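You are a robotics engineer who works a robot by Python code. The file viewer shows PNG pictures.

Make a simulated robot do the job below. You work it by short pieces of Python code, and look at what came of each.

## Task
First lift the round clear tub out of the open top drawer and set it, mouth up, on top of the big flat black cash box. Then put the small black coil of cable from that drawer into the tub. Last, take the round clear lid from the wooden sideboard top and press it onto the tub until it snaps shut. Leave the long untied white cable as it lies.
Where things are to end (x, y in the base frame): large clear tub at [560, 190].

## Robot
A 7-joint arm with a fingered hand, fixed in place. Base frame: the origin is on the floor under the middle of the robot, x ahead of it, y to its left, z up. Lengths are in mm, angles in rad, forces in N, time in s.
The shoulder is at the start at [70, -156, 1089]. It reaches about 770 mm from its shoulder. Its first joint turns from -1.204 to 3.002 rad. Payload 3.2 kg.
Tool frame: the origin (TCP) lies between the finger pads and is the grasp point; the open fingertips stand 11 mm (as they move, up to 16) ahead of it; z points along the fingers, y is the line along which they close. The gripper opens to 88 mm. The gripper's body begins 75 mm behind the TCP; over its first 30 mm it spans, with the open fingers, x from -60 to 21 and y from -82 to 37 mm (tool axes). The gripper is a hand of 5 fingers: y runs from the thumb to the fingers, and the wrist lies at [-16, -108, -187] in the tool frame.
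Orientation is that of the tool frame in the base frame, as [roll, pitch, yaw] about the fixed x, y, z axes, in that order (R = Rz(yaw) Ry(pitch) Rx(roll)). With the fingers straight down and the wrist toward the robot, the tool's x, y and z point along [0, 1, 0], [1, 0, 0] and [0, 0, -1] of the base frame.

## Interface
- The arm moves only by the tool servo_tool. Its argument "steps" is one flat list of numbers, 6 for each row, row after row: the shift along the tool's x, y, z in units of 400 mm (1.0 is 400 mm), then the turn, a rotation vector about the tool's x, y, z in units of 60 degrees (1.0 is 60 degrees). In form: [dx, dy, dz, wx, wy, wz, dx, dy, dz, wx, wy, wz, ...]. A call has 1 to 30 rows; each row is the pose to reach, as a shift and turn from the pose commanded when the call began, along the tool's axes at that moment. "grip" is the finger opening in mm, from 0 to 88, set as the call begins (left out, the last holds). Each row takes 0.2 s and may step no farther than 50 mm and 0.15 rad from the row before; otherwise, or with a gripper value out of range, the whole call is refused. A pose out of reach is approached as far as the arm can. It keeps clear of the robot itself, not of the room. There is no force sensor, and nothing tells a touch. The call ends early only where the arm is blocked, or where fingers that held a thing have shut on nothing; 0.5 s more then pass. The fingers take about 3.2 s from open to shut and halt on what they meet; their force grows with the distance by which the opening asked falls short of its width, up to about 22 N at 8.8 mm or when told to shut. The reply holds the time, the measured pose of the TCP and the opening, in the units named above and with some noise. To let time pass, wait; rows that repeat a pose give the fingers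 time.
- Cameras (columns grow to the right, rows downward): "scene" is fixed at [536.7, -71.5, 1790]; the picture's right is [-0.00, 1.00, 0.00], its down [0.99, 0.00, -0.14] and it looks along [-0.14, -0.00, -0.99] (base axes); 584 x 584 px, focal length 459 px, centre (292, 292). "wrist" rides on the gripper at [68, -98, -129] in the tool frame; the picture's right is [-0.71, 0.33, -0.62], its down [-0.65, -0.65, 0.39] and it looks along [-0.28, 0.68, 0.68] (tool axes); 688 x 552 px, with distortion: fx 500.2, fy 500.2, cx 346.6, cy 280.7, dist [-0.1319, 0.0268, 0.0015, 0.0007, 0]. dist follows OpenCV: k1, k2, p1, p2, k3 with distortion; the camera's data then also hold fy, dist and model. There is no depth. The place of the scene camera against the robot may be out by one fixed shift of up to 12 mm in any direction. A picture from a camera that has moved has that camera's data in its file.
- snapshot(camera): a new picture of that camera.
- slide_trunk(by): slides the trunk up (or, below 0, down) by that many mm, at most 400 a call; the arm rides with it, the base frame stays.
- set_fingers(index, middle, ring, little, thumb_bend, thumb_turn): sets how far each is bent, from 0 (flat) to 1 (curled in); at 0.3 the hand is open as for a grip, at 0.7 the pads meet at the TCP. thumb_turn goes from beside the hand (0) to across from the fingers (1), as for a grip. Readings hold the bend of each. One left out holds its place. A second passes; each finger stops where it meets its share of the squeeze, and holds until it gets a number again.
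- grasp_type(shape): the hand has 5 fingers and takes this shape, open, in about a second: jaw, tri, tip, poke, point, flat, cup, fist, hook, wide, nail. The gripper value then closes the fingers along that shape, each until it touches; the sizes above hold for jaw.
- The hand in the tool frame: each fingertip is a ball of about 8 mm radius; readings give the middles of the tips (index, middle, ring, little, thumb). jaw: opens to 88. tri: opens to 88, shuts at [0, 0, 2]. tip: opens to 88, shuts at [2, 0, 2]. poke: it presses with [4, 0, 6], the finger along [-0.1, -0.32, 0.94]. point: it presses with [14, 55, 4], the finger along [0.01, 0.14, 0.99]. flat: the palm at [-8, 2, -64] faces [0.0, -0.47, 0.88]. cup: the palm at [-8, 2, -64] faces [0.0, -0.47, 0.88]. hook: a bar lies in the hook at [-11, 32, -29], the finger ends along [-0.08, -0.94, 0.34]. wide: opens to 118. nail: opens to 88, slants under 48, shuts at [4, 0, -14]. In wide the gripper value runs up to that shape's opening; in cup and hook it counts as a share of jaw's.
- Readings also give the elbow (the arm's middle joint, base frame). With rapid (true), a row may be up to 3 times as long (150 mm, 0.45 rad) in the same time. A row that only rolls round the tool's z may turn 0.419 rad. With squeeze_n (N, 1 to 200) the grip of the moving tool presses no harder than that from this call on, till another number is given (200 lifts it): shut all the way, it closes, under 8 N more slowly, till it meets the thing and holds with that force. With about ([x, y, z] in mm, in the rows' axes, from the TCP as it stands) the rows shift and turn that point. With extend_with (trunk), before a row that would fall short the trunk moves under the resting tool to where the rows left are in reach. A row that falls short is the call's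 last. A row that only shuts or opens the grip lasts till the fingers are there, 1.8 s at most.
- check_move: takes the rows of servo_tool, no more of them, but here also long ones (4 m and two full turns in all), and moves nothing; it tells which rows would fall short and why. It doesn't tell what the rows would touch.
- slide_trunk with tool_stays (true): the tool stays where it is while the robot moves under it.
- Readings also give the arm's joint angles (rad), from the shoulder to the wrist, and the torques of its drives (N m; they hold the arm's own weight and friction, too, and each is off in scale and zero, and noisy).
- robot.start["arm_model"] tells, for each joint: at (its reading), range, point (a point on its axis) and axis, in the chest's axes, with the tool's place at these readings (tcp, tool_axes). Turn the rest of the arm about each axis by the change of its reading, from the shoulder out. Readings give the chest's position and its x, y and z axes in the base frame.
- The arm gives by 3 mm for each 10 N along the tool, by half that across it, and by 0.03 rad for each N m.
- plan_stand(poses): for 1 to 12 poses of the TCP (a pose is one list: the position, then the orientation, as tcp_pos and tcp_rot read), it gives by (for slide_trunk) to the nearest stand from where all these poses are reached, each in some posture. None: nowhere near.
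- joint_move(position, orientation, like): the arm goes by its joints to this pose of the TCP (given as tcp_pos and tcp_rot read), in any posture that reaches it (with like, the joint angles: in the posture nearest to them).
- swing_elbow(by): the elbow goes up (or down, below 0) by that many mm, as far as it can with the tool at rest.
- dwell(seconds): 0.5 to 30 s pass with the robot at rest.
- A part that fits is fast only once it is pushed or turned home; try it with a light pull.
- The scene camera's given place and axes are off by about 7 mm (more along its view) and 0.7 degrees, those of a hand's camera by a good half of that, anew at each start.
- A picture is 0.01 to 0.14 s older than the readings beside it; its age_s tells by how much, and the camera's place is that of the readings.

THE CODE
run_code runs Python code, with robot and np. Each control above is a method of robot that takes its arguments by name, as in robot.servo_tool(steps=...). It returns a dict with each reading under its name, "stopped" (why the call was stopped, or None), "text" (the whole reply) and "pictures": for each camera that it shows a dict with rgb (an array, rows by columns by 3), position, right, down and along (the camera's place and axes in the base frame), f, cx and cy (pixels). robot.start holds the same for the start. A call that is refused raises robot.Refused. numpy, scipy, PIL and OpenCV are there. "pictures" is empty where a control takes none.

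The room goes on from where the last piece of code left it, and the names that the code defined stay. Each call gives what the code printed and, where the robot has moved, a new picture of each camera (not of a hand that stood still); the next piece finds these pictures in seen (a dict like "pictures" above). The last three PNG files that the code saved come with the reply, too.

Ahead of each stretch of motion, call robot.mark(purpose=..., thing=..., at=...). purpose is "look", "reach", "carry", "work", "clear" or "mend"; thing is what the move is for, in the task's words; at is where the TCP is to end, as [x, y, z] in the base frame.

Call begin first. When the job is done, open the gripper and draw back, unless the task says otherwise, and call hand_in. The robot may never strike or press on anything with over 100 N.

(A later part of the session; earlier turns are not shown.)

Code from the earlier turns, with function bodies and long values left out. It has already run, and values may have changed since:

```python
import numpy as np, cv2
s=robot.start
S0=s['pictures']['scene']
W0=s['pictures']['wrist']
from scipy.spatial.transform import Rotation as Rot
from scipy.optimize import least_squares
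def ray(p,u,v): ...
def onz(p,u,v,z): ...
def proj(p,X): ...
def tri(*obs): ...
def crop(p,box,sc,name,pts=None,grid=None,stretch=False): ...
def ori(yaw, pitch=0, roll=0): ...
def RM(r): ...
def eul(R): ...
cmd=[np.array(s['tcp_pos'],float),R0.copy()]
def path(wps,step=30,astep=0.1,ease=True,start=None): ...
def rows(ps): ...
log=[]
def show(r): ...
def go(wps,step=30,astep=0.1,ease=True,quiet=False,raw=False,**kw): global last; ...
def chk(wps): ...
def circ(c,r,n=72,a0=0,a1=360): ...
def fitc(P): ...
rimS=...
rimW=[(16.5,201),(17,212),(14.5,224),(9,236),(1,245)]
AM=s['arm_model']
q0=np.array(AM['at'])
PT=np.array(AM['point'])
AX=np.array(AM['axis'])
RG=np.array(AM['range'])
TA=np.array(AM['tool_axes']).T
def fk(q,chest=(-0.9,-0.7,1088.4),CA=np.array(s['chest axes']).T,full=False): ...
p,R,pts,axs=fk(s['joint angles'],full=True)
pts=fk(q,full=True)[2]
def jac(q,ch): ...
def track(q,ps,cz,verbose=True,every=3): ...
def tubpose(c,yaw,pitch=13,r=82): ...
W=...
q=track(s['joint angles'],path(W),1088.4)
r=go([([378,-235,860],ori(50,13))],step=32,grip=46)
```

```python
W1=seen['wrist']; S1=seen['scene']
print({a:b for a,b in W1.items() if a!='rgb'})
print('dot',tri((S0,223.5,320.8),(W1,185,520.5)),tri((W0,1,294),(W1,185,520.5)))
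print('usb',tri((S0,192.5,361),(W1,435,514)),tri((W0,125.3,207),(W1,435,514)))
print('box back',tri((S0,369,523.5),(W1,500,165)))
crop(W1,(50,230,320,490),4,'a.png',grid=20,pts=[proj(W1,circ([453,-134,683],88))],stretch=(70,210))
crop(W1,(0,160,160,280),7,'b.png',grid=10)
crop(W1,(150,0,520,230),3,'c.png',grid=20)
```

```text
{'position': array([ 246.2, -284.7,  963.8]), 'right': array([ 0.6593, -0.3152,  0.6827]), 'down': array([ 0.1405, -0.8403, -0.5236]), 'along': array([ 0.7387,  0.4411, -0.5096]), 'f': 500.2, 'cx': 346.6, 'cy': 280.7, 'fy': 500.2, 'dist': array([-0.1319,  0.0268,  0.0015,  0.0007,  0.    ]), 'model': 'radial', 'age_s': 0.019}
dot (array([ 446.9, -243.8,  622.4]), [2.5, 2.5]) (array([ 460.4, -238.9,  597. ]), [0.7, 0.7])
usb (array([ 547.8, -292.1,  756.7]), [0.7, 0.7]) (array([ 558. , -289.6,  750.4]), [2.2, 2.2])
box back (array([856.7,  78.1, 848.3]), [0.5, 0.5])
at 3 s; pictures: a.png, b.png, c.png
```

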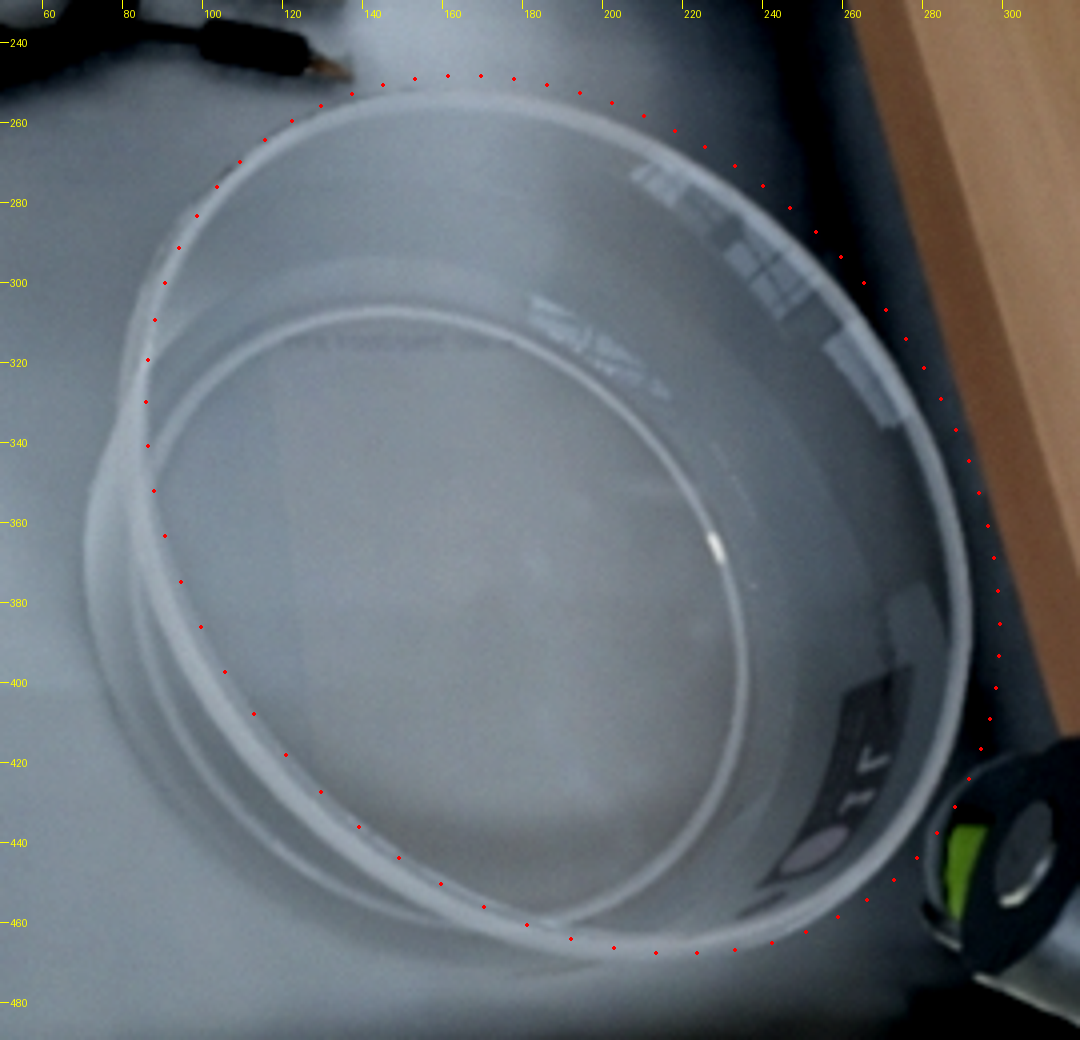

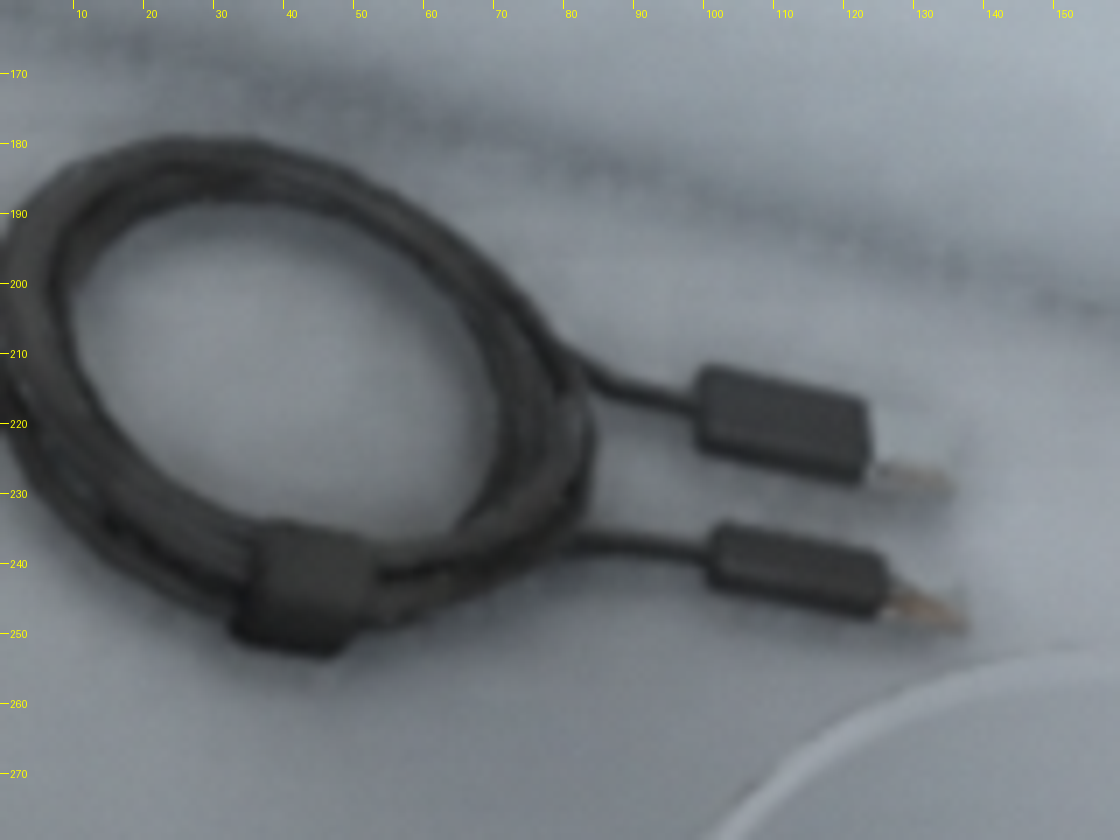

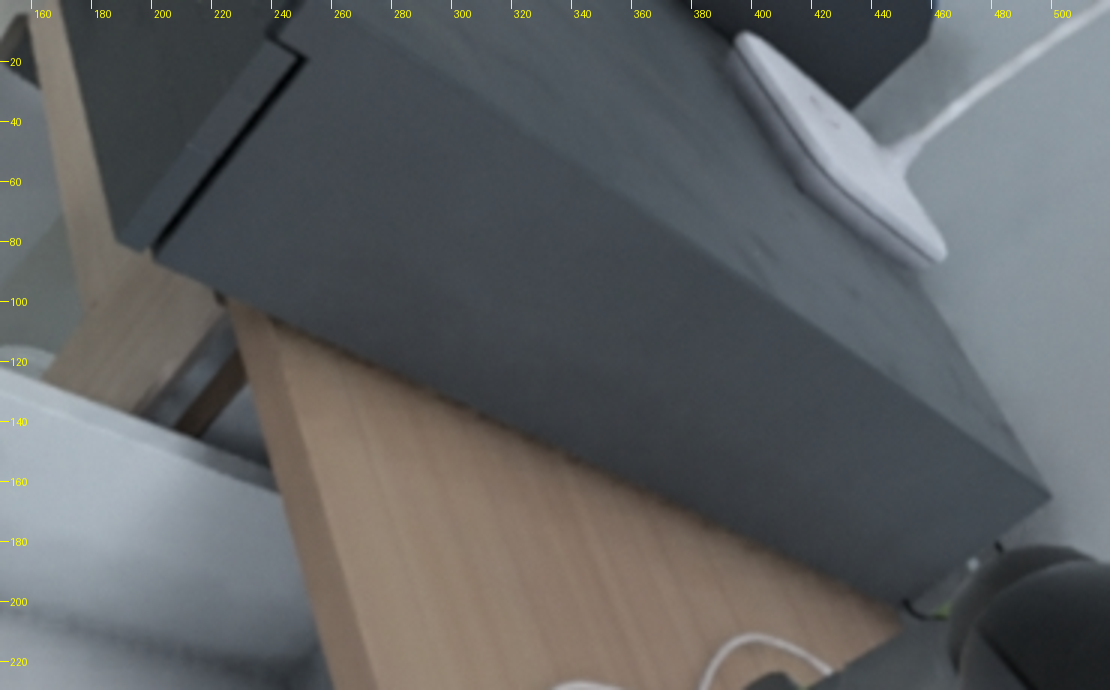

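```python
R1=last
r=go([([390,-207,735],ori(50,13))],step=28)
R2=r; print(r['fingertips'])
```

```text
{'stopped': None, 'clock': 5.0, 'tcp_pos': [390.0, -205.7, 736.7], 'tcp_rot': [2.919, 0.0, 2.442], 'opening': 48.8, 'bend': [0.51, 0.49, 0.49, 0.51, 0.48, 1.0], 'joint angles': [1.967, 0.04, -0.552, 1.986, -1.243, 1.311, 0.239], 'joint torques': [10.85, -1.29, -1.98, -0.92, 0.26, 0.95, 0.07], 'elbow': [308.4, -177.3, 1163.0], 'chest position': [-0.4, -0.5, 1088.4]}
err [0.  1.3 1.7] [-0.003  0.003 -0.001]
[[9.1, 30.6, 3.1], [-10.1, 31.0, 2.5], [-27.2, 31.4, -0.7], [-43.9, 29.3, -13.5], [0.7, -32.4, 1.3]]
at 5 s; pictures: scene, wrist
```

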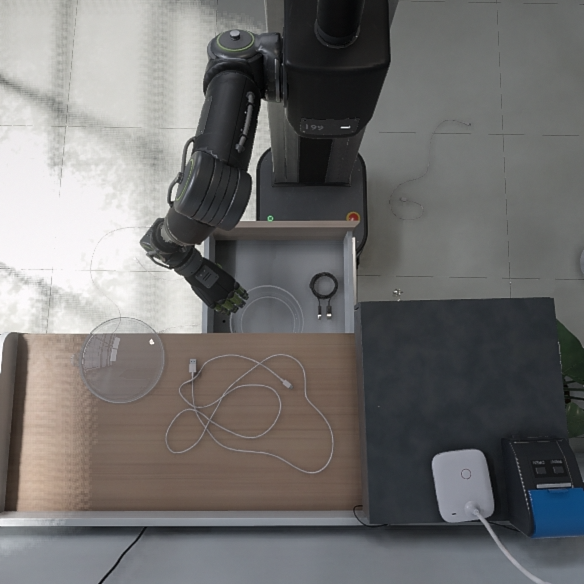

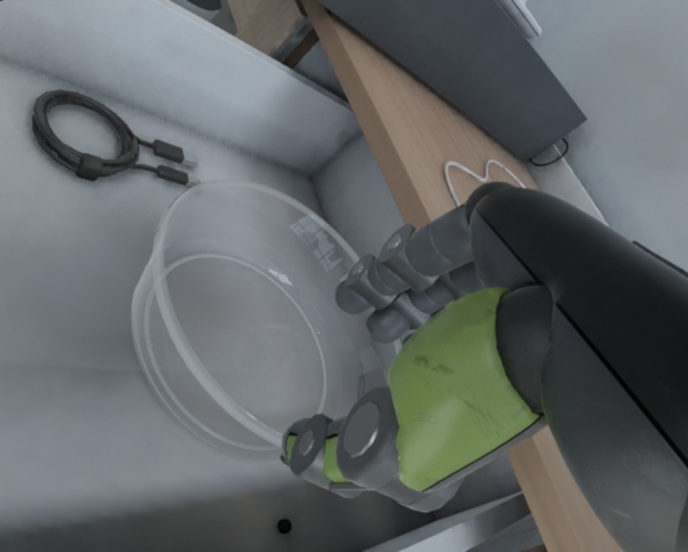

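```python
W2=seen['wrist']; S2=seen['scene']
def tips(r): return np.array(r['fingertips'])@RM(r).T+np.array(r['tcp_pos'])
crop(W2,(110,160,430,545),3,'a.png',grid=20,pts=[proj(W2,tips(R2))],stretch=(30,200))
crop(W2,(20,70,220,200),6,'b.png',grid=10)
crop(W2,(280,0,620,240),3.5,'c.png',grid=20)
```

```text
at 5 s; pictures: a.png, b.png, c.png
```

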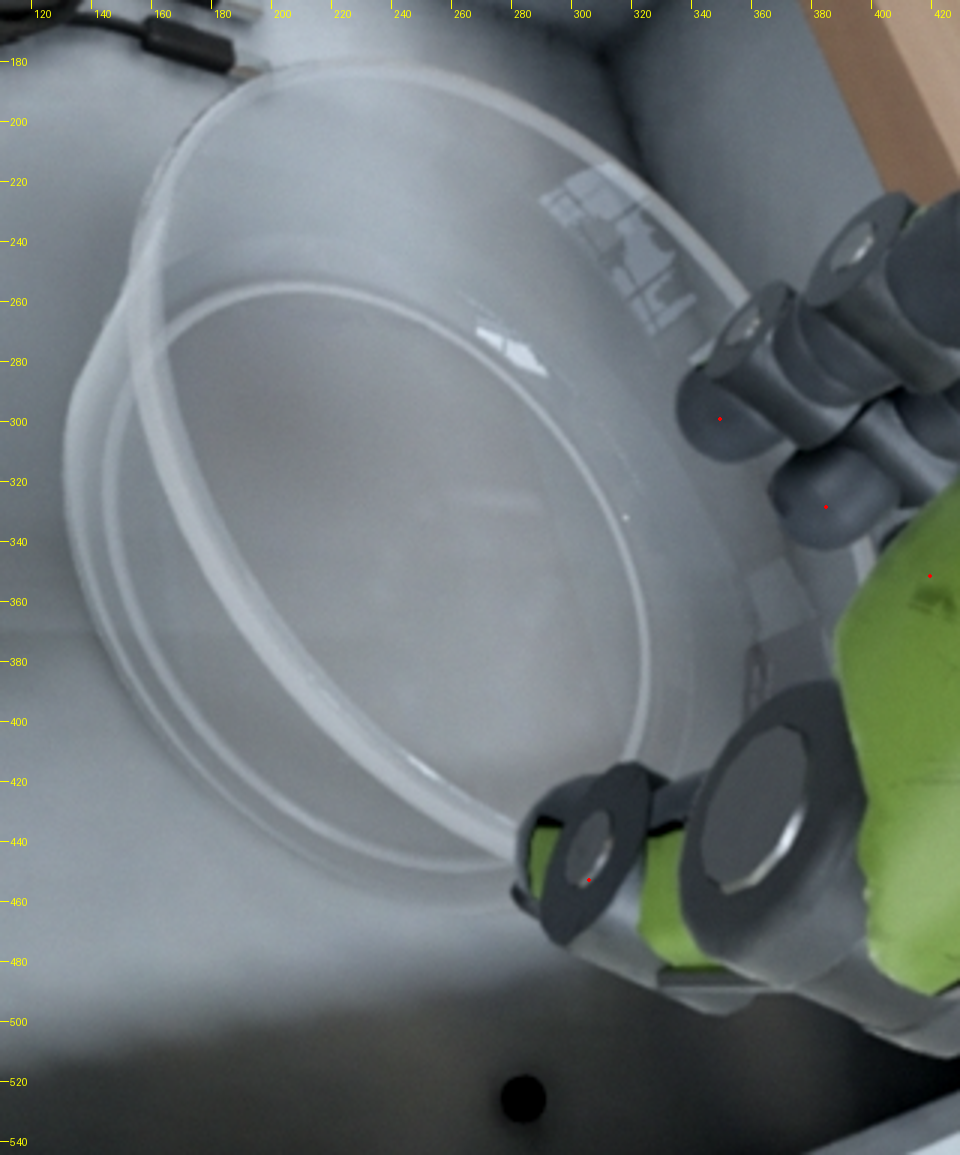

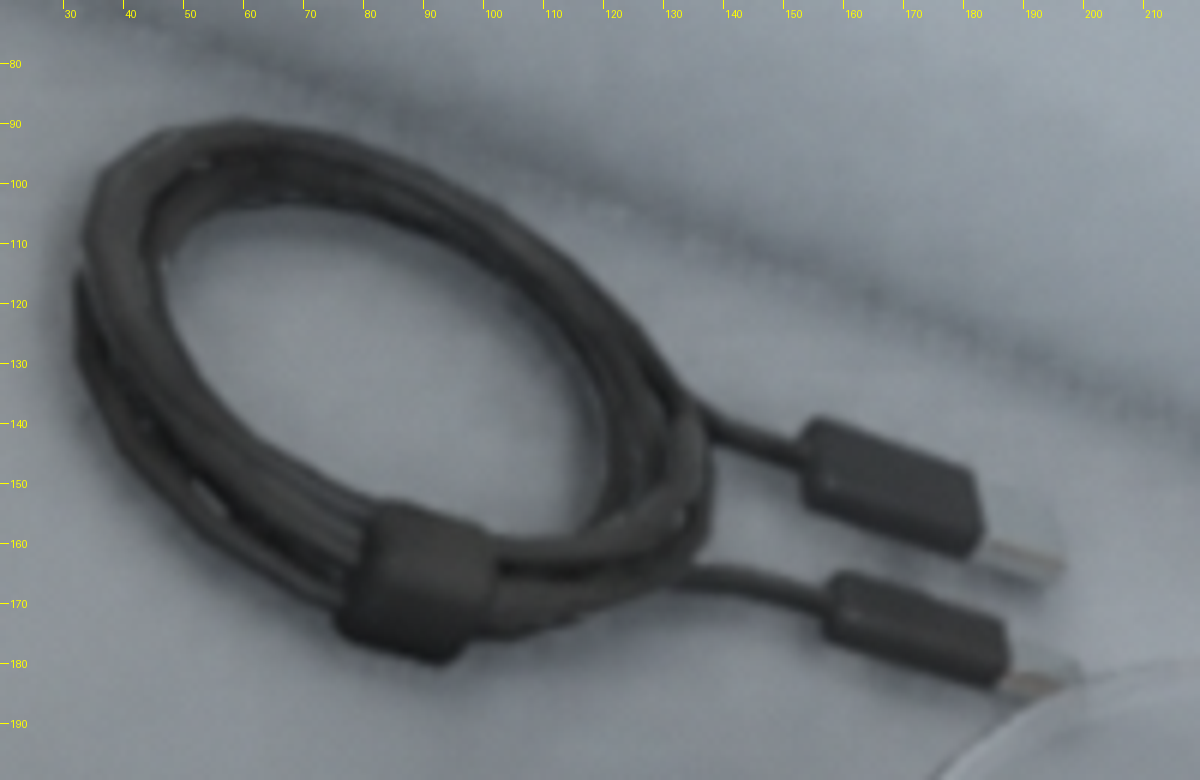

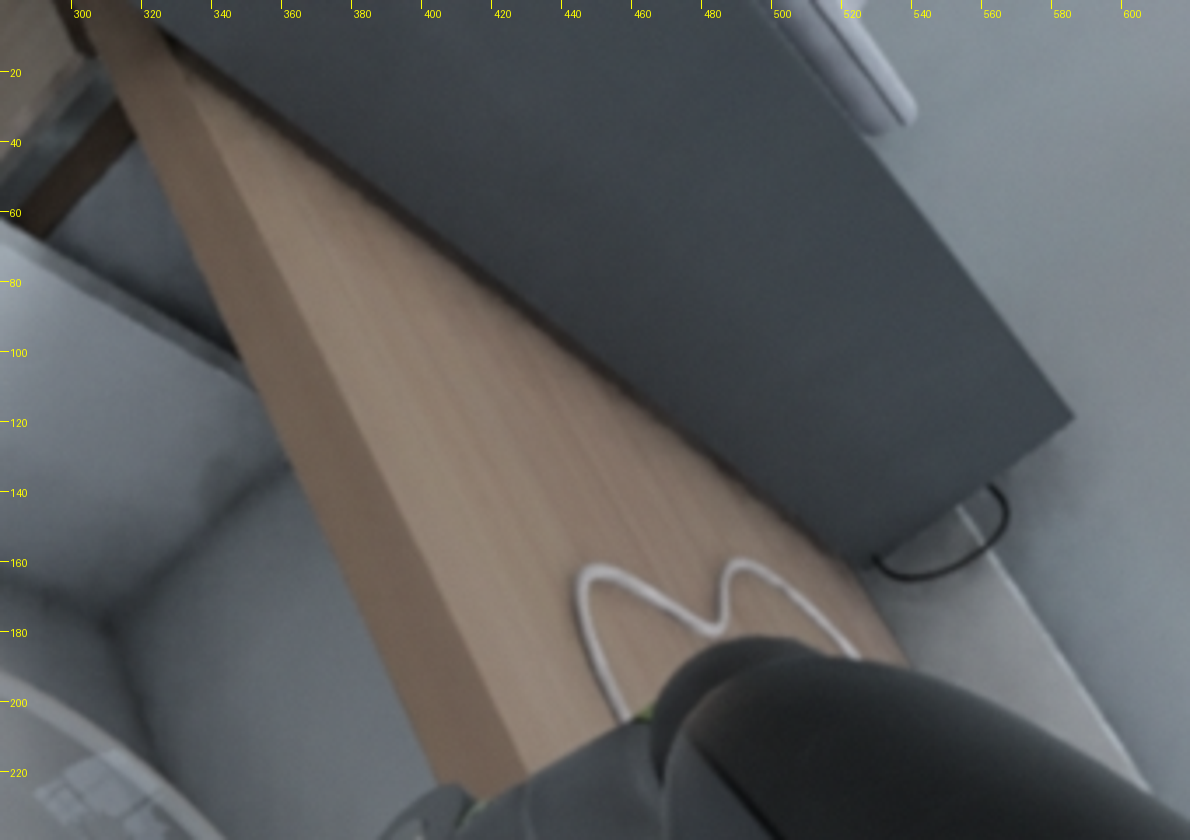

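```python
crop(W1,(400,430,570,550),6,'a.png',grid=10)
crop(S2,(190,260,270,340),11,'b.png',grid=10,pts=[proj(S2,tips(R2))],stretch=(0,160))
crop(S0,(340,490,400,540),14,'c.png',grid=10,stretch=(0,200))
```

```text
at 5 s; pictures: a.png, b.png, c.png
```

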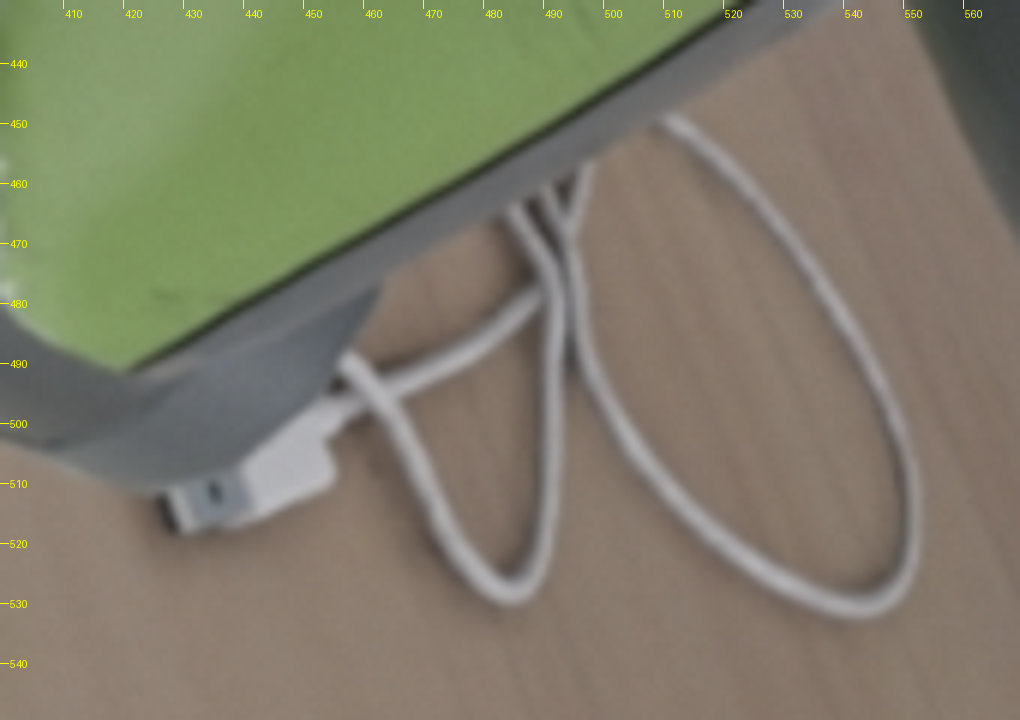

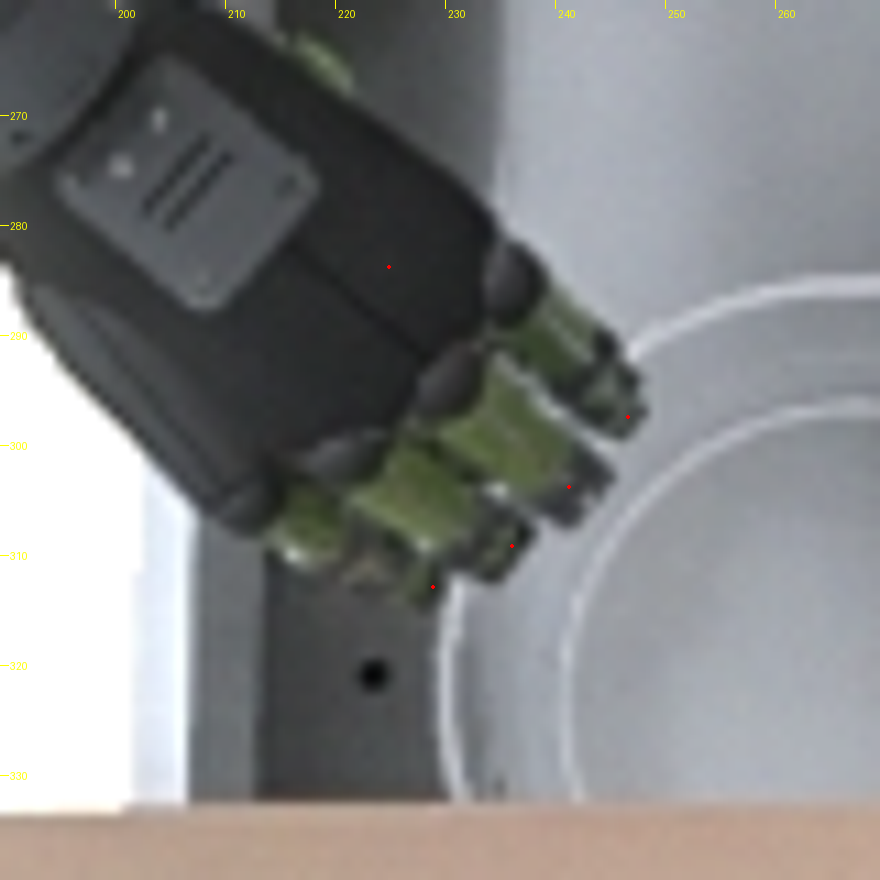

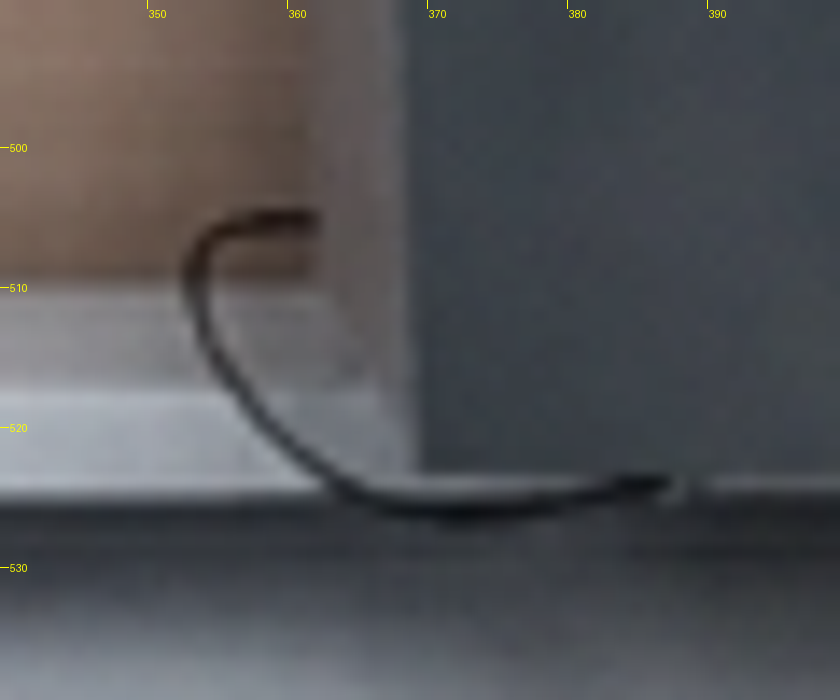

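```python
PIC={'S':S0,'W0':W0,'W1':W1,'W2':W2}
def adj(p,d):
    M=np.array([p['right'],p['down'],p['along']]).T; q=dict(p)
    q['position']=np.array(p['position'])+M@d[:3]; M2=M@Rot.from_rotvec(np.array(d[3:])/1000).as_matrix()
    q['right'],q['down'],q['along']=M2.T; return q
def rays(p,uv):
    uv=np.array(uv,float).reshape(-1,2)
    if 'dist' in p:
        K=np.array([[p['f'],0,p['cx']],[0,p['fy'],p['cy']],[0,0,1]])
        xy=cv2.undistortPointsIter(uv[:,None],K,np.array(p['dist']),None,None,(3,50,1e-9))[:,0]
    else: xy=(uv-[p['cx'],p['cy']])/p['f']
    d=xy[:,:1]*p['right']+xy[:,1:]*p['down']+p['along']; return np.array(p['position'],float),d/np.linalg.norm(d,axis=1)[:,None]
def onzs(p,uv,z):
    o,d=rays(p,uv); return o+d*((z-o[2])/d[:,2])[:,None]
PTS={'dot':[('S',223.4,320.8),('W0',1,294),('W1',185,520.5),('W2',284,526)],
'usbhole':[('S',191,361),('W0',127.6,209),('W1',435.3,511.8)],
'x1':[('S',259,363),('W0',18.5,109.5)],
'x2':[('S',192,378.5),('W0',149,186),('W1',462.5,495.5)],
'x3':[('S',209,420),('W0',166,127)],'x4':[('S',205,428),('W0',178.5,125)],
'usbc':[('S',286.5,383.7),('W0',6.5,50.5)],
'boxback':[('S',369.4,523.2),('W1',500,164.7),('W2',586.5,118.5)],
'plugA':[('S',328.5,309.5),('W1',111.3,220.2),('W2',168.2,150.8)],
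'plugC':[('S',319.1,309.6),('W1',113.5,241.2),('W2',172.2,174.4)],
'tie':[('S',311.7,285),('W1',43,243.8),('W2',89,166.5)],
}
CIR={'rim':[('S',rimS),('W0',rimW),('W1',[(162,254.5),(200,262.5),(240,285),(270,318),(287,360),(289.5,390),(280,432),(250,459),(215,465),(160,451.5),(120,421),(92,378),(83.5,335),(95,286),(120,264)]),
   ('W2',[(228,182),(270,190),(310,213),(350,253),(180,202),(163,232),(160,280),(171,320),(202,377),(246,418),(275,435.5)])],
 'foot':[('S',[(241,322),(241.8,330),(244,310),(254,300),(267.5,296.5),(281,300),(290.5,309),(294,322),(293,331)]),
   ('W1',[(146,307.3),(180,315),(210,338),(228.3,366),(235,398),(225,434),(200,455),(145,457.5),(120,442.5),(100,419),(100,325.5),(120,311.5)]),
   ('W2',[(208,255.5),(250,266),(290,296),(314,336),(325,380),(321,408),(264,448),(220,437),(180,404),(156,366),(146,324),(175,265)])]}
TIPS=[([9.1,30.6,3.1],(352,296.5)),([-10.1,31,2.5],(385,326))]
RD={'W2':R2}
def circres(p,uv,c):
    X=onzs(p,uv,c[2]); d=X[:,:2]-c[:2]; n=d/np.linalg.norm(d,axis=1)[:,None]
    Y=np.c_[c[:2]+n*c[3],np.full(len(n),c[2])]; T=np.c_[-n[:,1],n[:,0],np.zeros(len(n))]
    a=proj(p,Y); t=proj(p,Y+T*.5)-a; t/=np.linalg.norm(t,axis=1)[:,None]; e=np.array(uv)-a
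    return e[:,0]*t[:,1]-e[:,1]*t[:,0]
C0={'rim':[453,-134,675,88],'foot':[453,-134,615,68]}
def BA(extra=None):
    wn=[k for k in PIC if k!='S']; pn=list(PTS); cn=list(CIR)
    x0=np.r_[np.zeros(12+6*len(wn)),np.concatenate([tri(*[(PIC[k],u,v) for k,u,v in PTS[n]])[0] for n in pn]),np.concatenate([C0[n] for n in cn])]
    def un(x):
        cams={'S':adj(S0,x[:6])}
        for i,k in enumerate(wn): cams[k]=adj(adj(PIC[k],x[12+6*i:18+6*i]),x[6:12])
        o=12+6*len(wn); P={n:x[o+3*i:o+3*i+3] for i,n in enumerate(pn)}; o+=3*len(pn)
        C={n:x[o+4*i:o+4*i+4] for i,n in enumerate(cn)}; return cams,P,C
    def f(x):
        cams,P,C=un(x)
        r=[x[:6]/[6,6,9,8,8,8],x[6:12]/[2.5,2.5,3.5,4.5,4.5,4.5],x[12:12+6*len(wn)]/np.tile([.4,.4,.4,1,1,1],len(wn))]
        for n in pn:
            for k,u,v in PTS[n]: r.append((proj(cams[k],P[n])[0]-[u,v])/(0.4 if k=='S' else 0.7))
        for n in cn:
            for k,uv in CIR[n]: r.append(circres(cams[k],uv,C[n])/(0.5 if k=='S' else 1.2))
        for t,uv in TIPS: r.append((proj(adj(W2,x[6:12]),RM(R2)@t+R2['tcp_pos'])[0]-uv)/2)
        if extra: r.append(extra(cams,P,C))
        return np.concatenate(r)
    sol=least_squares(f,x0,loss='soft_l1',f_scale=2); sd=np.sqrt(np.diag(np.linalg.inv(sol.jac.T@sol.jac)))
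    cams,P,C=un(sol.x); _,Ps,Cs=un(sd)
    print('rms',np.sqrt(np.mean(sol.fun**2)).round(2),'S',sol.x[:6].round(1),'W',sol.x[6:12].round(1))
    for n in P: print(n,P[n].round(1),Ps[n].round(1))
    for n in C: print(n,C[n].round(1),Cs[n].round(1))
    return sol.x[:6],sol.x[6:12],cams,P,C
dS,dW,CAM,PP,CC=BA()
```

```text
rms 0.5 S [ 0.1  5.8  1.7 -0.3  5.   1.6] W [-0.1  0.7 -1.3 -1.3 -2.4 -4.6]
dot [ 452.1 -242.1  609.1] [1.8 1.1 2.4]
usbhole [ 553.1 -291.4  753. ] [2.1 1.1 1.8]
x1 [ 557.8 -140.6  750.2] [2.2 1.5 2.5]
x2 [ 592.1 -287.9  754.8] [2.3 1.3 1.9]
x3 [ 681.  -248.2  750.8] [2.7 1.6 2.6]
x4 [ 697.8 -256.   751.4] [2.8 1.6 2.7]
usbc [602.6 -78.6 752.7] [2.4 1.7 2.4]
boxback [862.5  83.  845.7] [3.7 2.6 2. ]
plugA [423.6  27.6 614.3] [1.8 2.3 2.1]
plugC [423.7   3.6 614. ] [1.7 2.1 2.1]
tie [360.6 -15.5 616.5] [1.5 2.1 2.1]
rim [ 457.5 -129.1  665.2   89. ] [1.7 1.4 1.8 0.5]
foot [ 457.5 -128.8  610.4   68.6] [1.8 1.5 2.1 0.5]
at 5 s; pictures: none, as the robot has not moved
```

```python
SC=CAM['S']
def onx(p,u,v,x):
    o,d=ray(p,u,v); return o+d*(x-o[0])/d[0]
def ony(p,u,v,y):
    o,d=ray(p,u,v); return o+d*(y-o[1])/d[1]
for z in (746,750): print('edge',onz(SC,180,333,z).round(1),onz(SC,340,332.5,z).round(1),onz(CAM['W2'],430,220,z).round(1),onz(CAM['W2'],335,27,z).round(1),onz(CAM['W1'],274,229,z).round(1))
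print('under',onx(CAM['W2'],404,223,490).round(1),onx(CAM['W2'],352,112,490).round(1))
print('floor front',onz(SC,280,239.8,609).round(1),'left',onz(SC,344,290,609).round(1),'right',onz(SC,214,290,609).round(1))
for z in (700,715,730): print('front top',onz(SC,280,220.8,z).round(1),onz(SC,280,227,z).round(1))
print('side top',ony(CAM['W2'],285,70,70).round(1),ony(CAM['W1'],160,133,70).round(1), onz(CAM['W2'],311,179,609).round(1))
print('box',onz(SC,360.5,302,846).round(1),onz(SC,553,297,846).round(1),'key',onz(SC,397,290,800).round(1))
print('coil',[onz(SC,u,v,615).round(1) for u,v in [(309.3,285),(337.5,285),(324,271.5),(324,298.7),(328.5,318.7)]])
c=CC['rim']
crop(W2,(110,160,430,500),3.3,'a.png',grid=20,pts=[proj(CAM['W2'],circ(c[:3],c[3])),proj(CAM['W2'],circ([c[0],c[1],619],77)),proj(CAM['W2'],circ([c[0],c[1],661],86))],stretch=(70,200))
```

```text
edge [ 490.7 -319.6  746. ] [489.1  42.  746. ] [ 495.8 -115.3  746. ] [499.7  78.3 746. ] [490.  -61.3 746. ]
edge [ 490.9 -318.6  750. ] [489.3  41.6 750. ] [ 485.9 -121.2  750. ] [489.6  64.5 750. ] [485.5 -65.4 750. ]
under [ 490.  -109.7  732.9] [490.  -13.4 732.6]
floor front [239.  -97.8 609. ] left [372.1  68.8 609. ] right [ 372.8 -268.1  609. ]
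front top [214.7 -96.  700. ] [230.3 -96.  700. ]
front top [219.3 -95.7 715. ] [234.7 -95.6 715. ]
front top [223.8 -95.3 730. ] [239.  -95.3 730. ]
side top [485.7  70.  697.4] [436.   70.  695.8] [594.7  68.4 609. ]
box [431.3  74.3 846. ] [420.2 473.7 846. ] key [399.5 161.4 800. ]
coil [array([360.1, -21.4, 615. ]), array([360. ,  51.4, 615. ]), array([324.6,  16.8, 615. ]), array([395.7,  16.2, 615. ]), array([447.2,  27.3, 615. ])]
at 5 s; pictures: a.png
```

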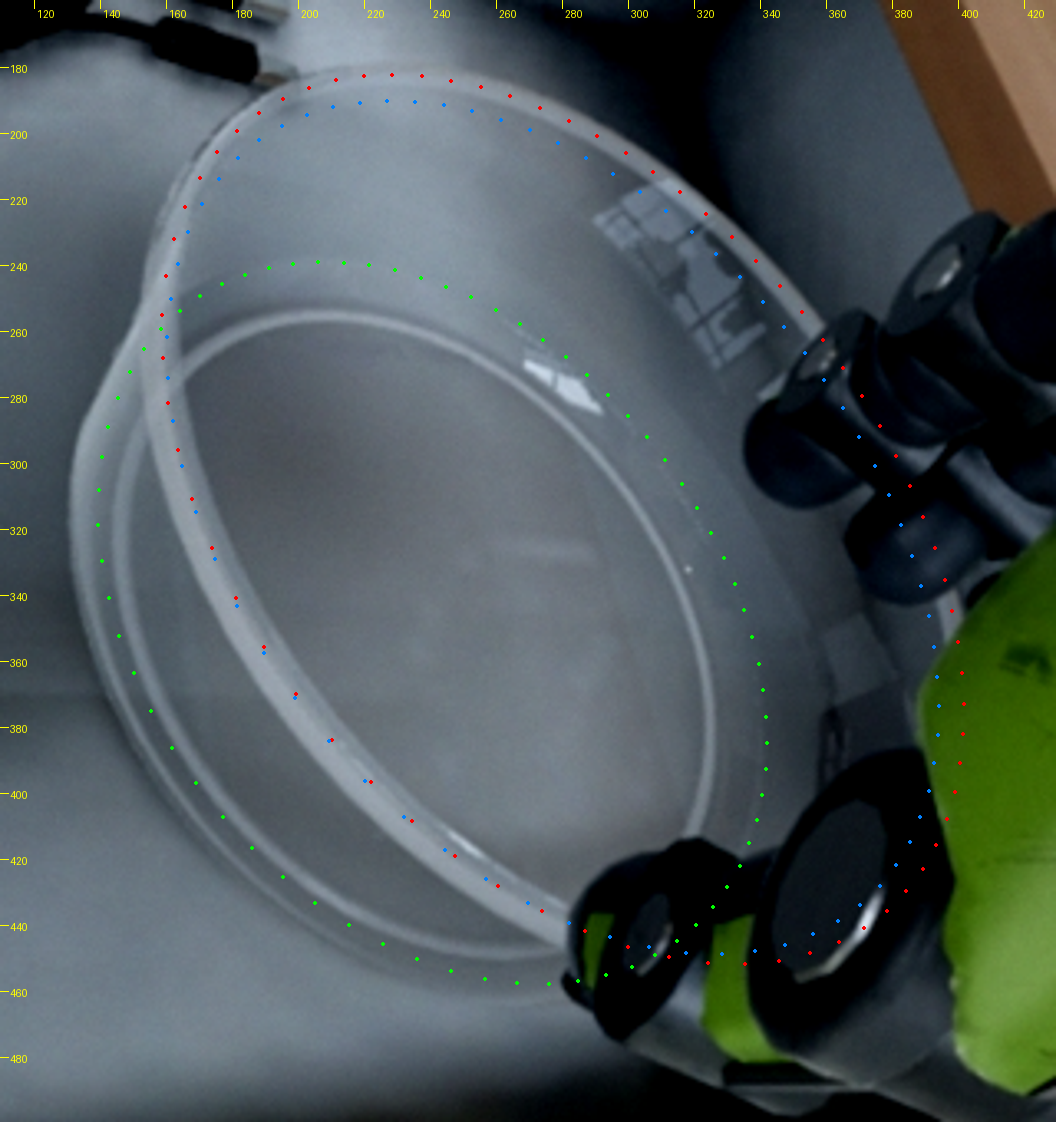

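```python
robot.mark(purpose="reach",thing="round clear tub",at=[400,-192,645])
r=go([([400,-192,645],ori(50,13))],step=22)
def hold(n=1,**kw):
    return go([(cmd[0].copy(),cmd[1].copy())]*n,raw=True,**kw)
r=hold(1,grip=0); print(r['fingertips'])
```

```text
{'stopped': None, 'clock': 6.8, 'tcp_pos': [401.9, -190.3, 647.9], 'tcp_rot': [2.903, 0.002, 2.443], 'opening': 49.2, 'bend': [0.51, 0.49, 0.49, 0.51, 0.48, 1.0], 'joint angles': [1.665, 0.12, -0.403, 1.702, -1.124, 1.241, 0.176], 'joint torques': [8.83, -0.95, -1.03, -0.18, 0.01, 0.01, 0.01], 'elbow': [317.5, -193.8, 1086.8], 'chest position': [-1.2, -0.3, 1088.5]}
err [1.9 1.7 2.9] [ 0.008 -0.009 -0.   ]
{'stopped': None, 'clock': 10.0, 'tcp_pos': [400.9, -189.5, 649.0], 'tcp_rot': [2.902, 0.004, 2.446], 'opening': 13.0, 'bend': [0.63, 0.54, 0.7, 0.61, 0.66, 1.0], 'joint angles': [1.662, 0.122, -0.403, 1.7, -1.126, 1.244, 0.175], 'joint torques': [10.04, -1.19, -2.04, -0.13, 0.26, -0.28, 0.09], 'elbow': [313.8, -197.5, 1085.0], 'chest position': [-0.3, -1.4, 1089.1]}
err [0.9 2.5 4. ] [ 0.007 -0.011  0.003]
[[7.9, 15.3, 2.6], [-8.0, 24.8, 5.2], [-27.8, 10.0, -2.2], [-44.8, 18.8, -11.1], [-1.4, 1.5, -2.2]]
at 10 s; pictures: scene, wrist
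```

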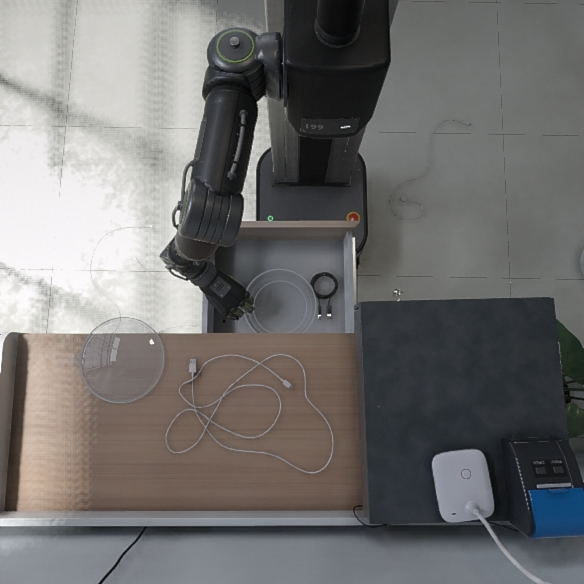

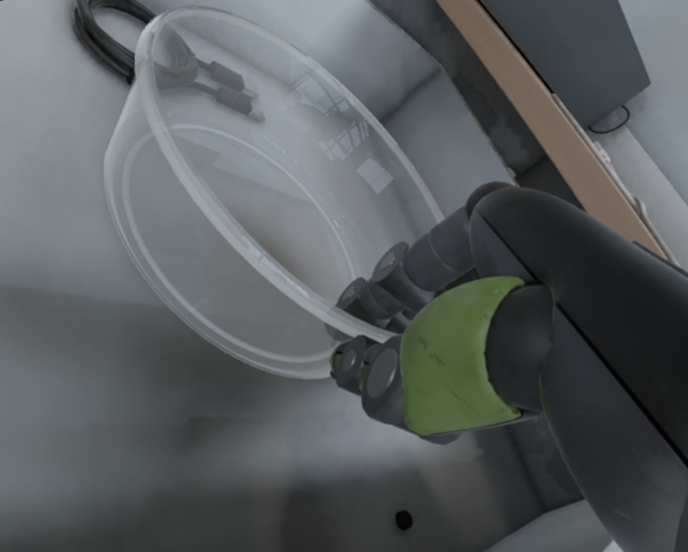

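```python
W3=adj(seen['wrist'],dW); S3=adj(seen['scene'],dS); R3=last
print(log[-2]['fingertips'])
crop(S3,(170,240,345,345),6.5,'a.png',grid=10,pts=[proj(S3,tips(R3))],stretch=(0,160))
crop(W3,(70,0,480,450),2.6,'b.png',grid=20,pts=[proj(W3,tips(R3))],stretch=(20,190))
crop(W3,(300,230,470,420),6,'c.png',grid=20,pts=[proj(W3,tips(R3))],stretch=(20,170))
```

```text
[[9.1, 30.6, 3.1], [-9.6, 30.4, 3.3], [-29.2, 30.8, 0.2], [-43.9, 29.3, -13.5], [0.7, -32.4, 1.3]]
at 10 s; pictures: a.png, b.png, c.png
```

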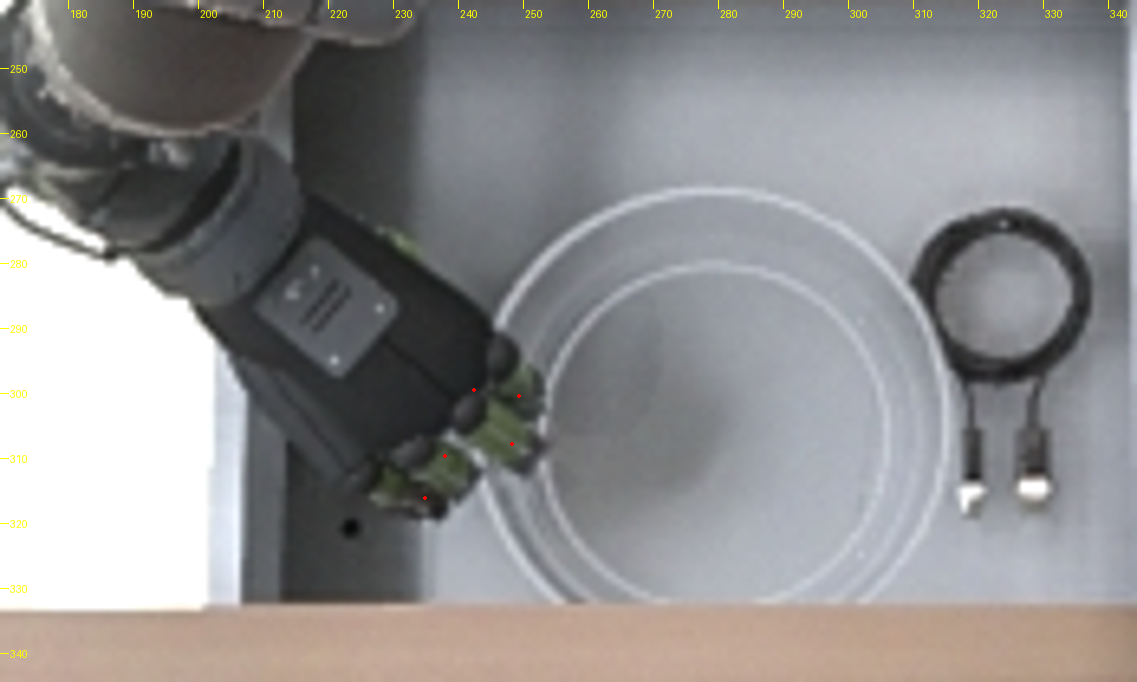

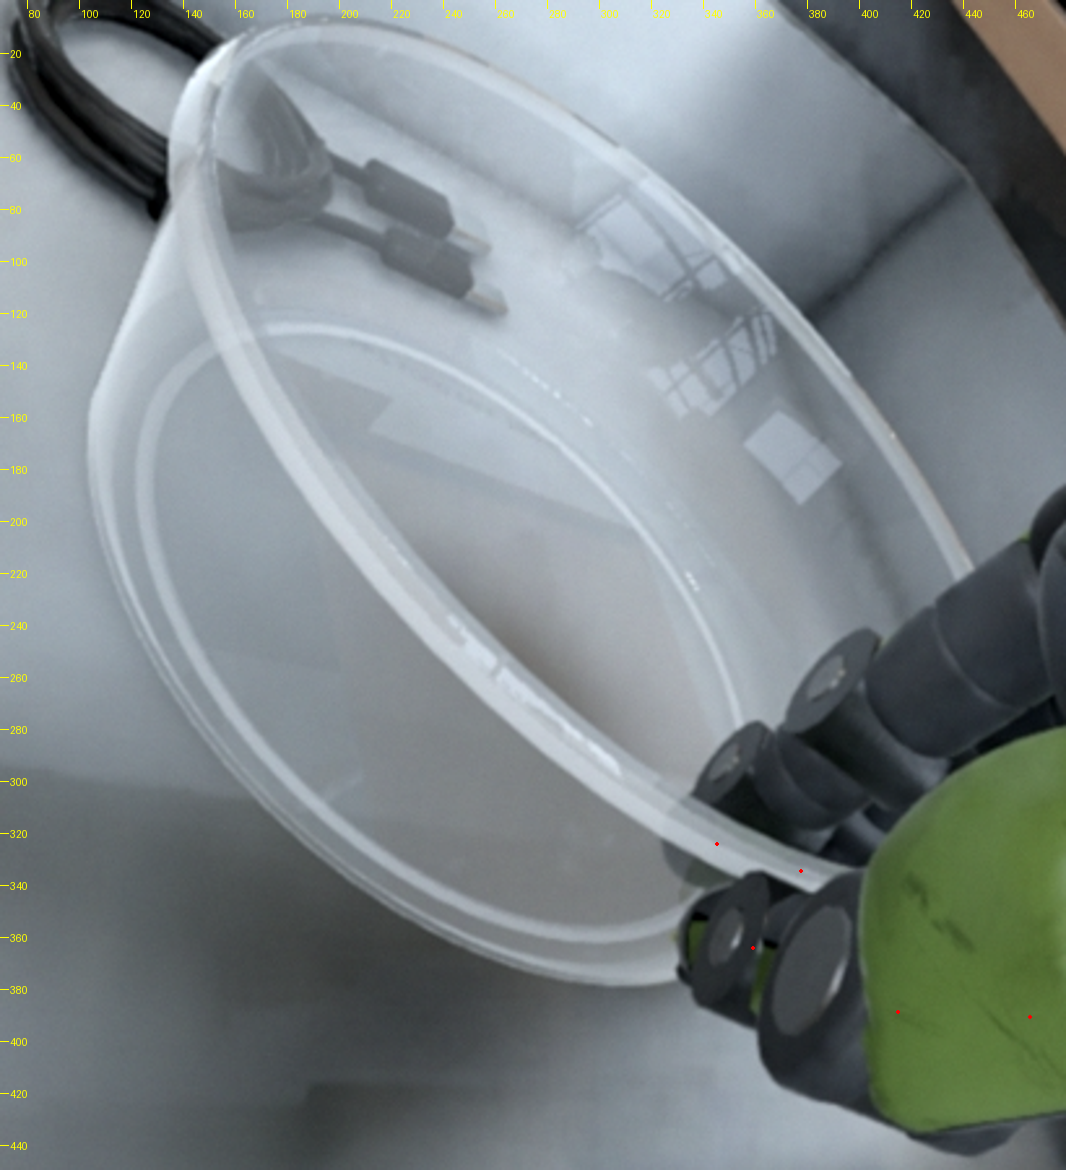

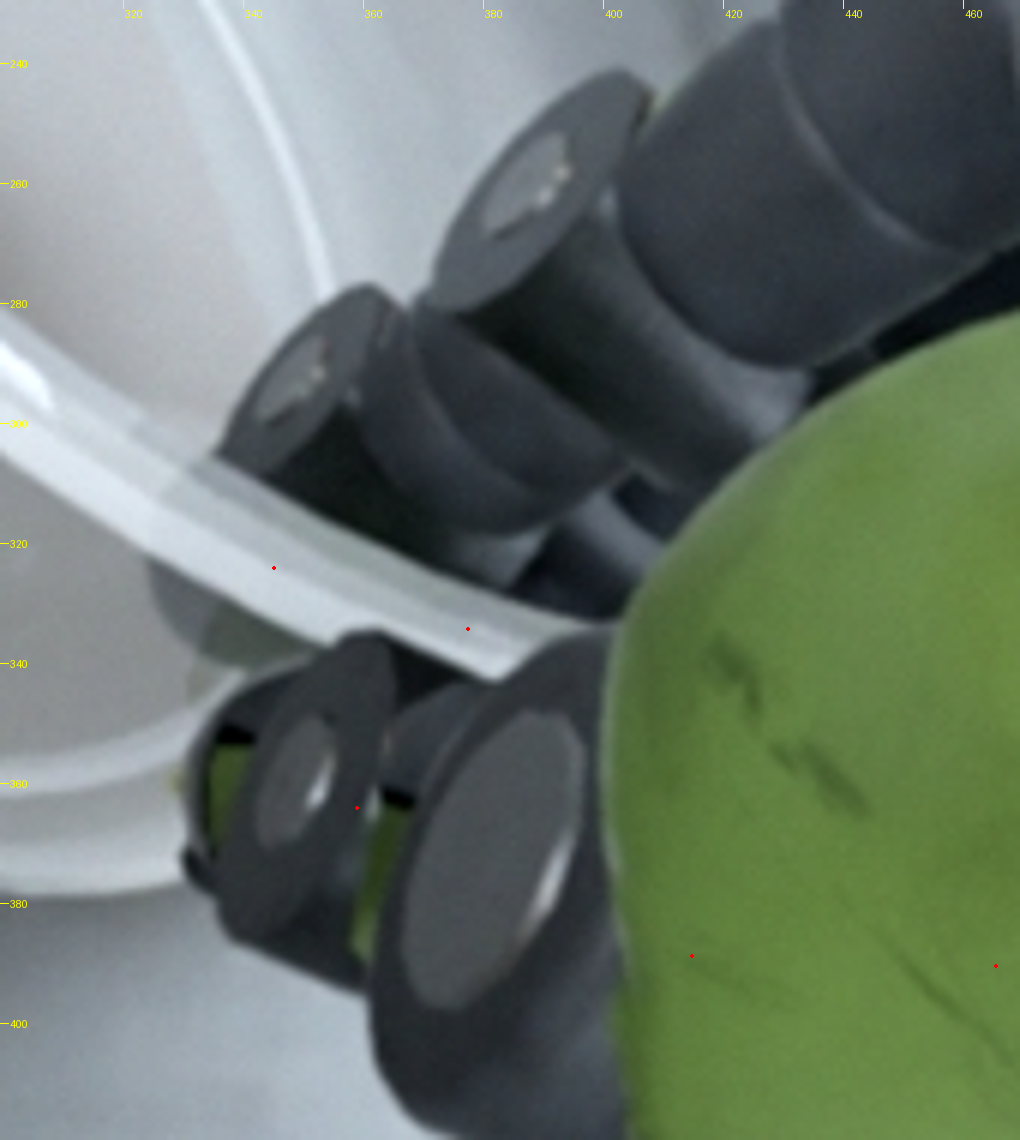

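```python
print('dot',proj(W3,PP['dot']),'box',proj(W3,PP['boxback']),'plugs',proj(W3,PP['plugA']),proj(W3,PP['plugC']))
def ring3(c,rv,r,h=0,n=720):
    return (Rot.from_rotvec([rv[0],rv[1],0]).as_matrix()@circ([0,0,h],r,n).T).T+c
def curveres(p,uv,X):
    a=proj(p,X); uv=np.array(uv,float); d=np.linalg.norm(uv[:,None]-a[None],axis=2); i=d.argmin(1)
    t=a[(i+1)%len(a)]-a[i-1]; t/=np.linalg.norm(t,axis=1)[:,None]; e=uv-a[i]; return e[:,0]*t[:,1]-e[:,1]*t[:,0]
RIM=(89.0,0); FOOT=(68.6,-54.8)
def fitpose(obs,c0,rv0=(0,0),flat=False):
    f=lambda x:np.concatenate([curveres(p,uv,ring3(x[:3],x[3:],*g))/(1.0 if 'dist' in p else .5) for p,g,uv in obs]+[x[3:]*(1e4 if flat else 1)])
    so=least_squares(f,np.r_[c0,rv0].astype(float),loss='soft_l1',f_scale=2,x_scale=[1,1,1,.01,.01]); print('fit',so.x[:3].round(1),'tilt deg',np.degrees(so.x[3:]).round(1),'rms',np.sqrt(np.mean(so.fun**2)).round(2)); return so.x
obs=[(W3,RIM,[(195,10),(250,26),(310,61),(360,107),(412,167),(440,218),(148,50),(150,100),(178,165),(230,237),(290,292),(350,324)]),
(W3,FOOT,[(190,126),(240,140),(290,175),(335,223),(353,275),(300,358.5),(240,346),(180,298),(140,243),(125,190),(140,142)]),
(S3,RIM,[(279,268.7),(260,274),(248,286),(300,274.8),(312,289),(315,304),(311,321),(302,331),(246,319),(256,331)]),
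(S3,FOOT,[(279.5,280),(262,286.5),(298,287.5),(306,306),(300,324),(260,325)])]
T3=fitpose(obs,[418,-98,665])
print('in tool',RM(R3).T@(T3[:3]-R3['tcp_pos']))
for t in tips(R3): print(t.round(1),np.linalg.norm(t[:2]-T3[:2]).round(1))
for t in tips(log[-2]): print(t.round(1),np.linalg.norm(t[:2]-T3[:2]).round(1),np.linalg.norm(t[:2]-CC['rim'][:2]).round(1))
print(W3['position'])
```

```text
dot [[402.57898122 519.70705444]] box [[650.34537656  83.00845775]] plugs [[227.28371882  76.45860374]] [[234.44512292 101.02835029]]
fit [415.5 -98.6 665. ] tilt deg [ 0.9 -0.4] rms 1.32
in tool [46.99133232 80.74906697  3.0671436 ]
[ 404.8 -172.6  650.1] 74.8
[ 423.3 -175.2  649.9] 77.0
[ 428.1 -200.2  653.6] 102.5
[ 445.3 -206.2  664.4] 111.6
[ 402.6 -189.7  651.5] 92.0
[ 414.5 -161.1  652.1] 62.6 53.6
[ 428.7 -173.3  651.9] 75.8 52.7
[ 443.5 -186.1  655. ] 91.9 58.7
[ 451.7 -199.2  668. ] 106.9 70.3
[ 381.3 -213.7  639. ] 120.1 113.9
[ 265.63476912 -242.53034929  751.34069583]
at 10 s; pictures: none, as the robot has not moved
```

```python
robot.mark(purpose="carry",thing="round clear tub",at=[360,-205,690])
r=go([([398,-193,675],ori(50,13)),([360,-205,690],ori(50,13))],step=12); print(r['fingertips'])
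```

```text
{'stopped': None, 'clock': 12.1, 'tcp_pos': [359.3, -204.3, 690.0], 'tcp_rot': [2.916, 0.001, 2.444], 'opening': 2.1, 'bend': [0.65, 0.57, 0.71, 0.66, 0.76, 1.0], 'joint angles': [1.81, 0.117, -0.496, 1.948, -1.178, 1.33, 0.093], 'joint torques': [11.27, -1.26, -1.99, 0.05, 0.0, 1.19, 0.11], 'elbow': [312.5, -198.1, 1123.9], 'chest position': [0.9, -1.3, 1089.1]}
err [-0.7  0.7  0. ] [-0.002  0.     0.001]
[[7.9, 15.3, 2.6], [-9.5, 18.7, 5.8], [-28.1, 6.9, -1.2], [-44.2, 13.6, -11.0], [1.5, 2.2, -1.1]]
at 12 s; pictures: scene, wrist
```

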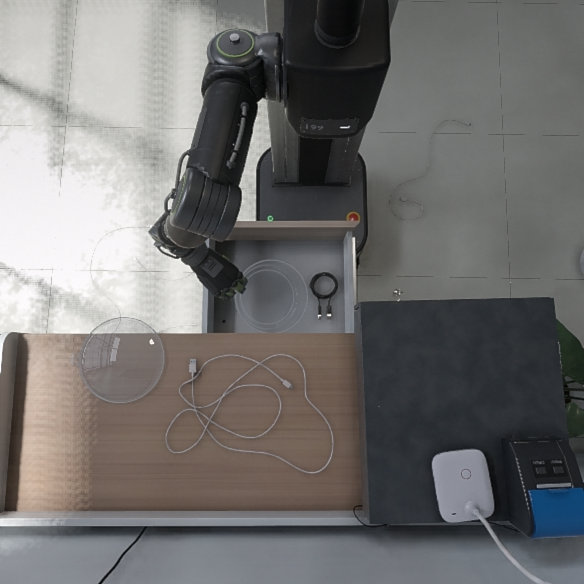

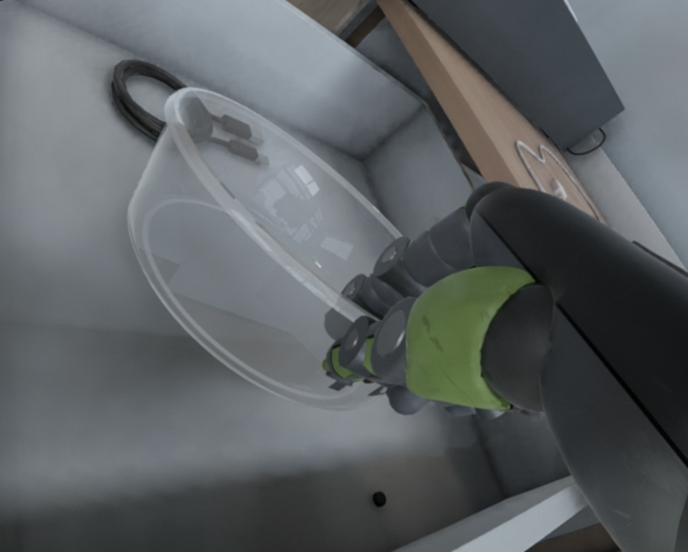

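```python
W4=adj(seen['wrist'],dW); S4=adj(seen['scene'],dS); R4=last
crop(S4,(190,240,345,345),7,'a.png',grid=10,pts=[proj(S4,tips(R4))],stretch=(0,160))
crop(W4,(100,60,460,440),3,'b.png',grid=20,pts=[proj(W4,tips(R4))],stretch=(20,190))
```

```text
at 12 s; pictures: a.png, b.png
```

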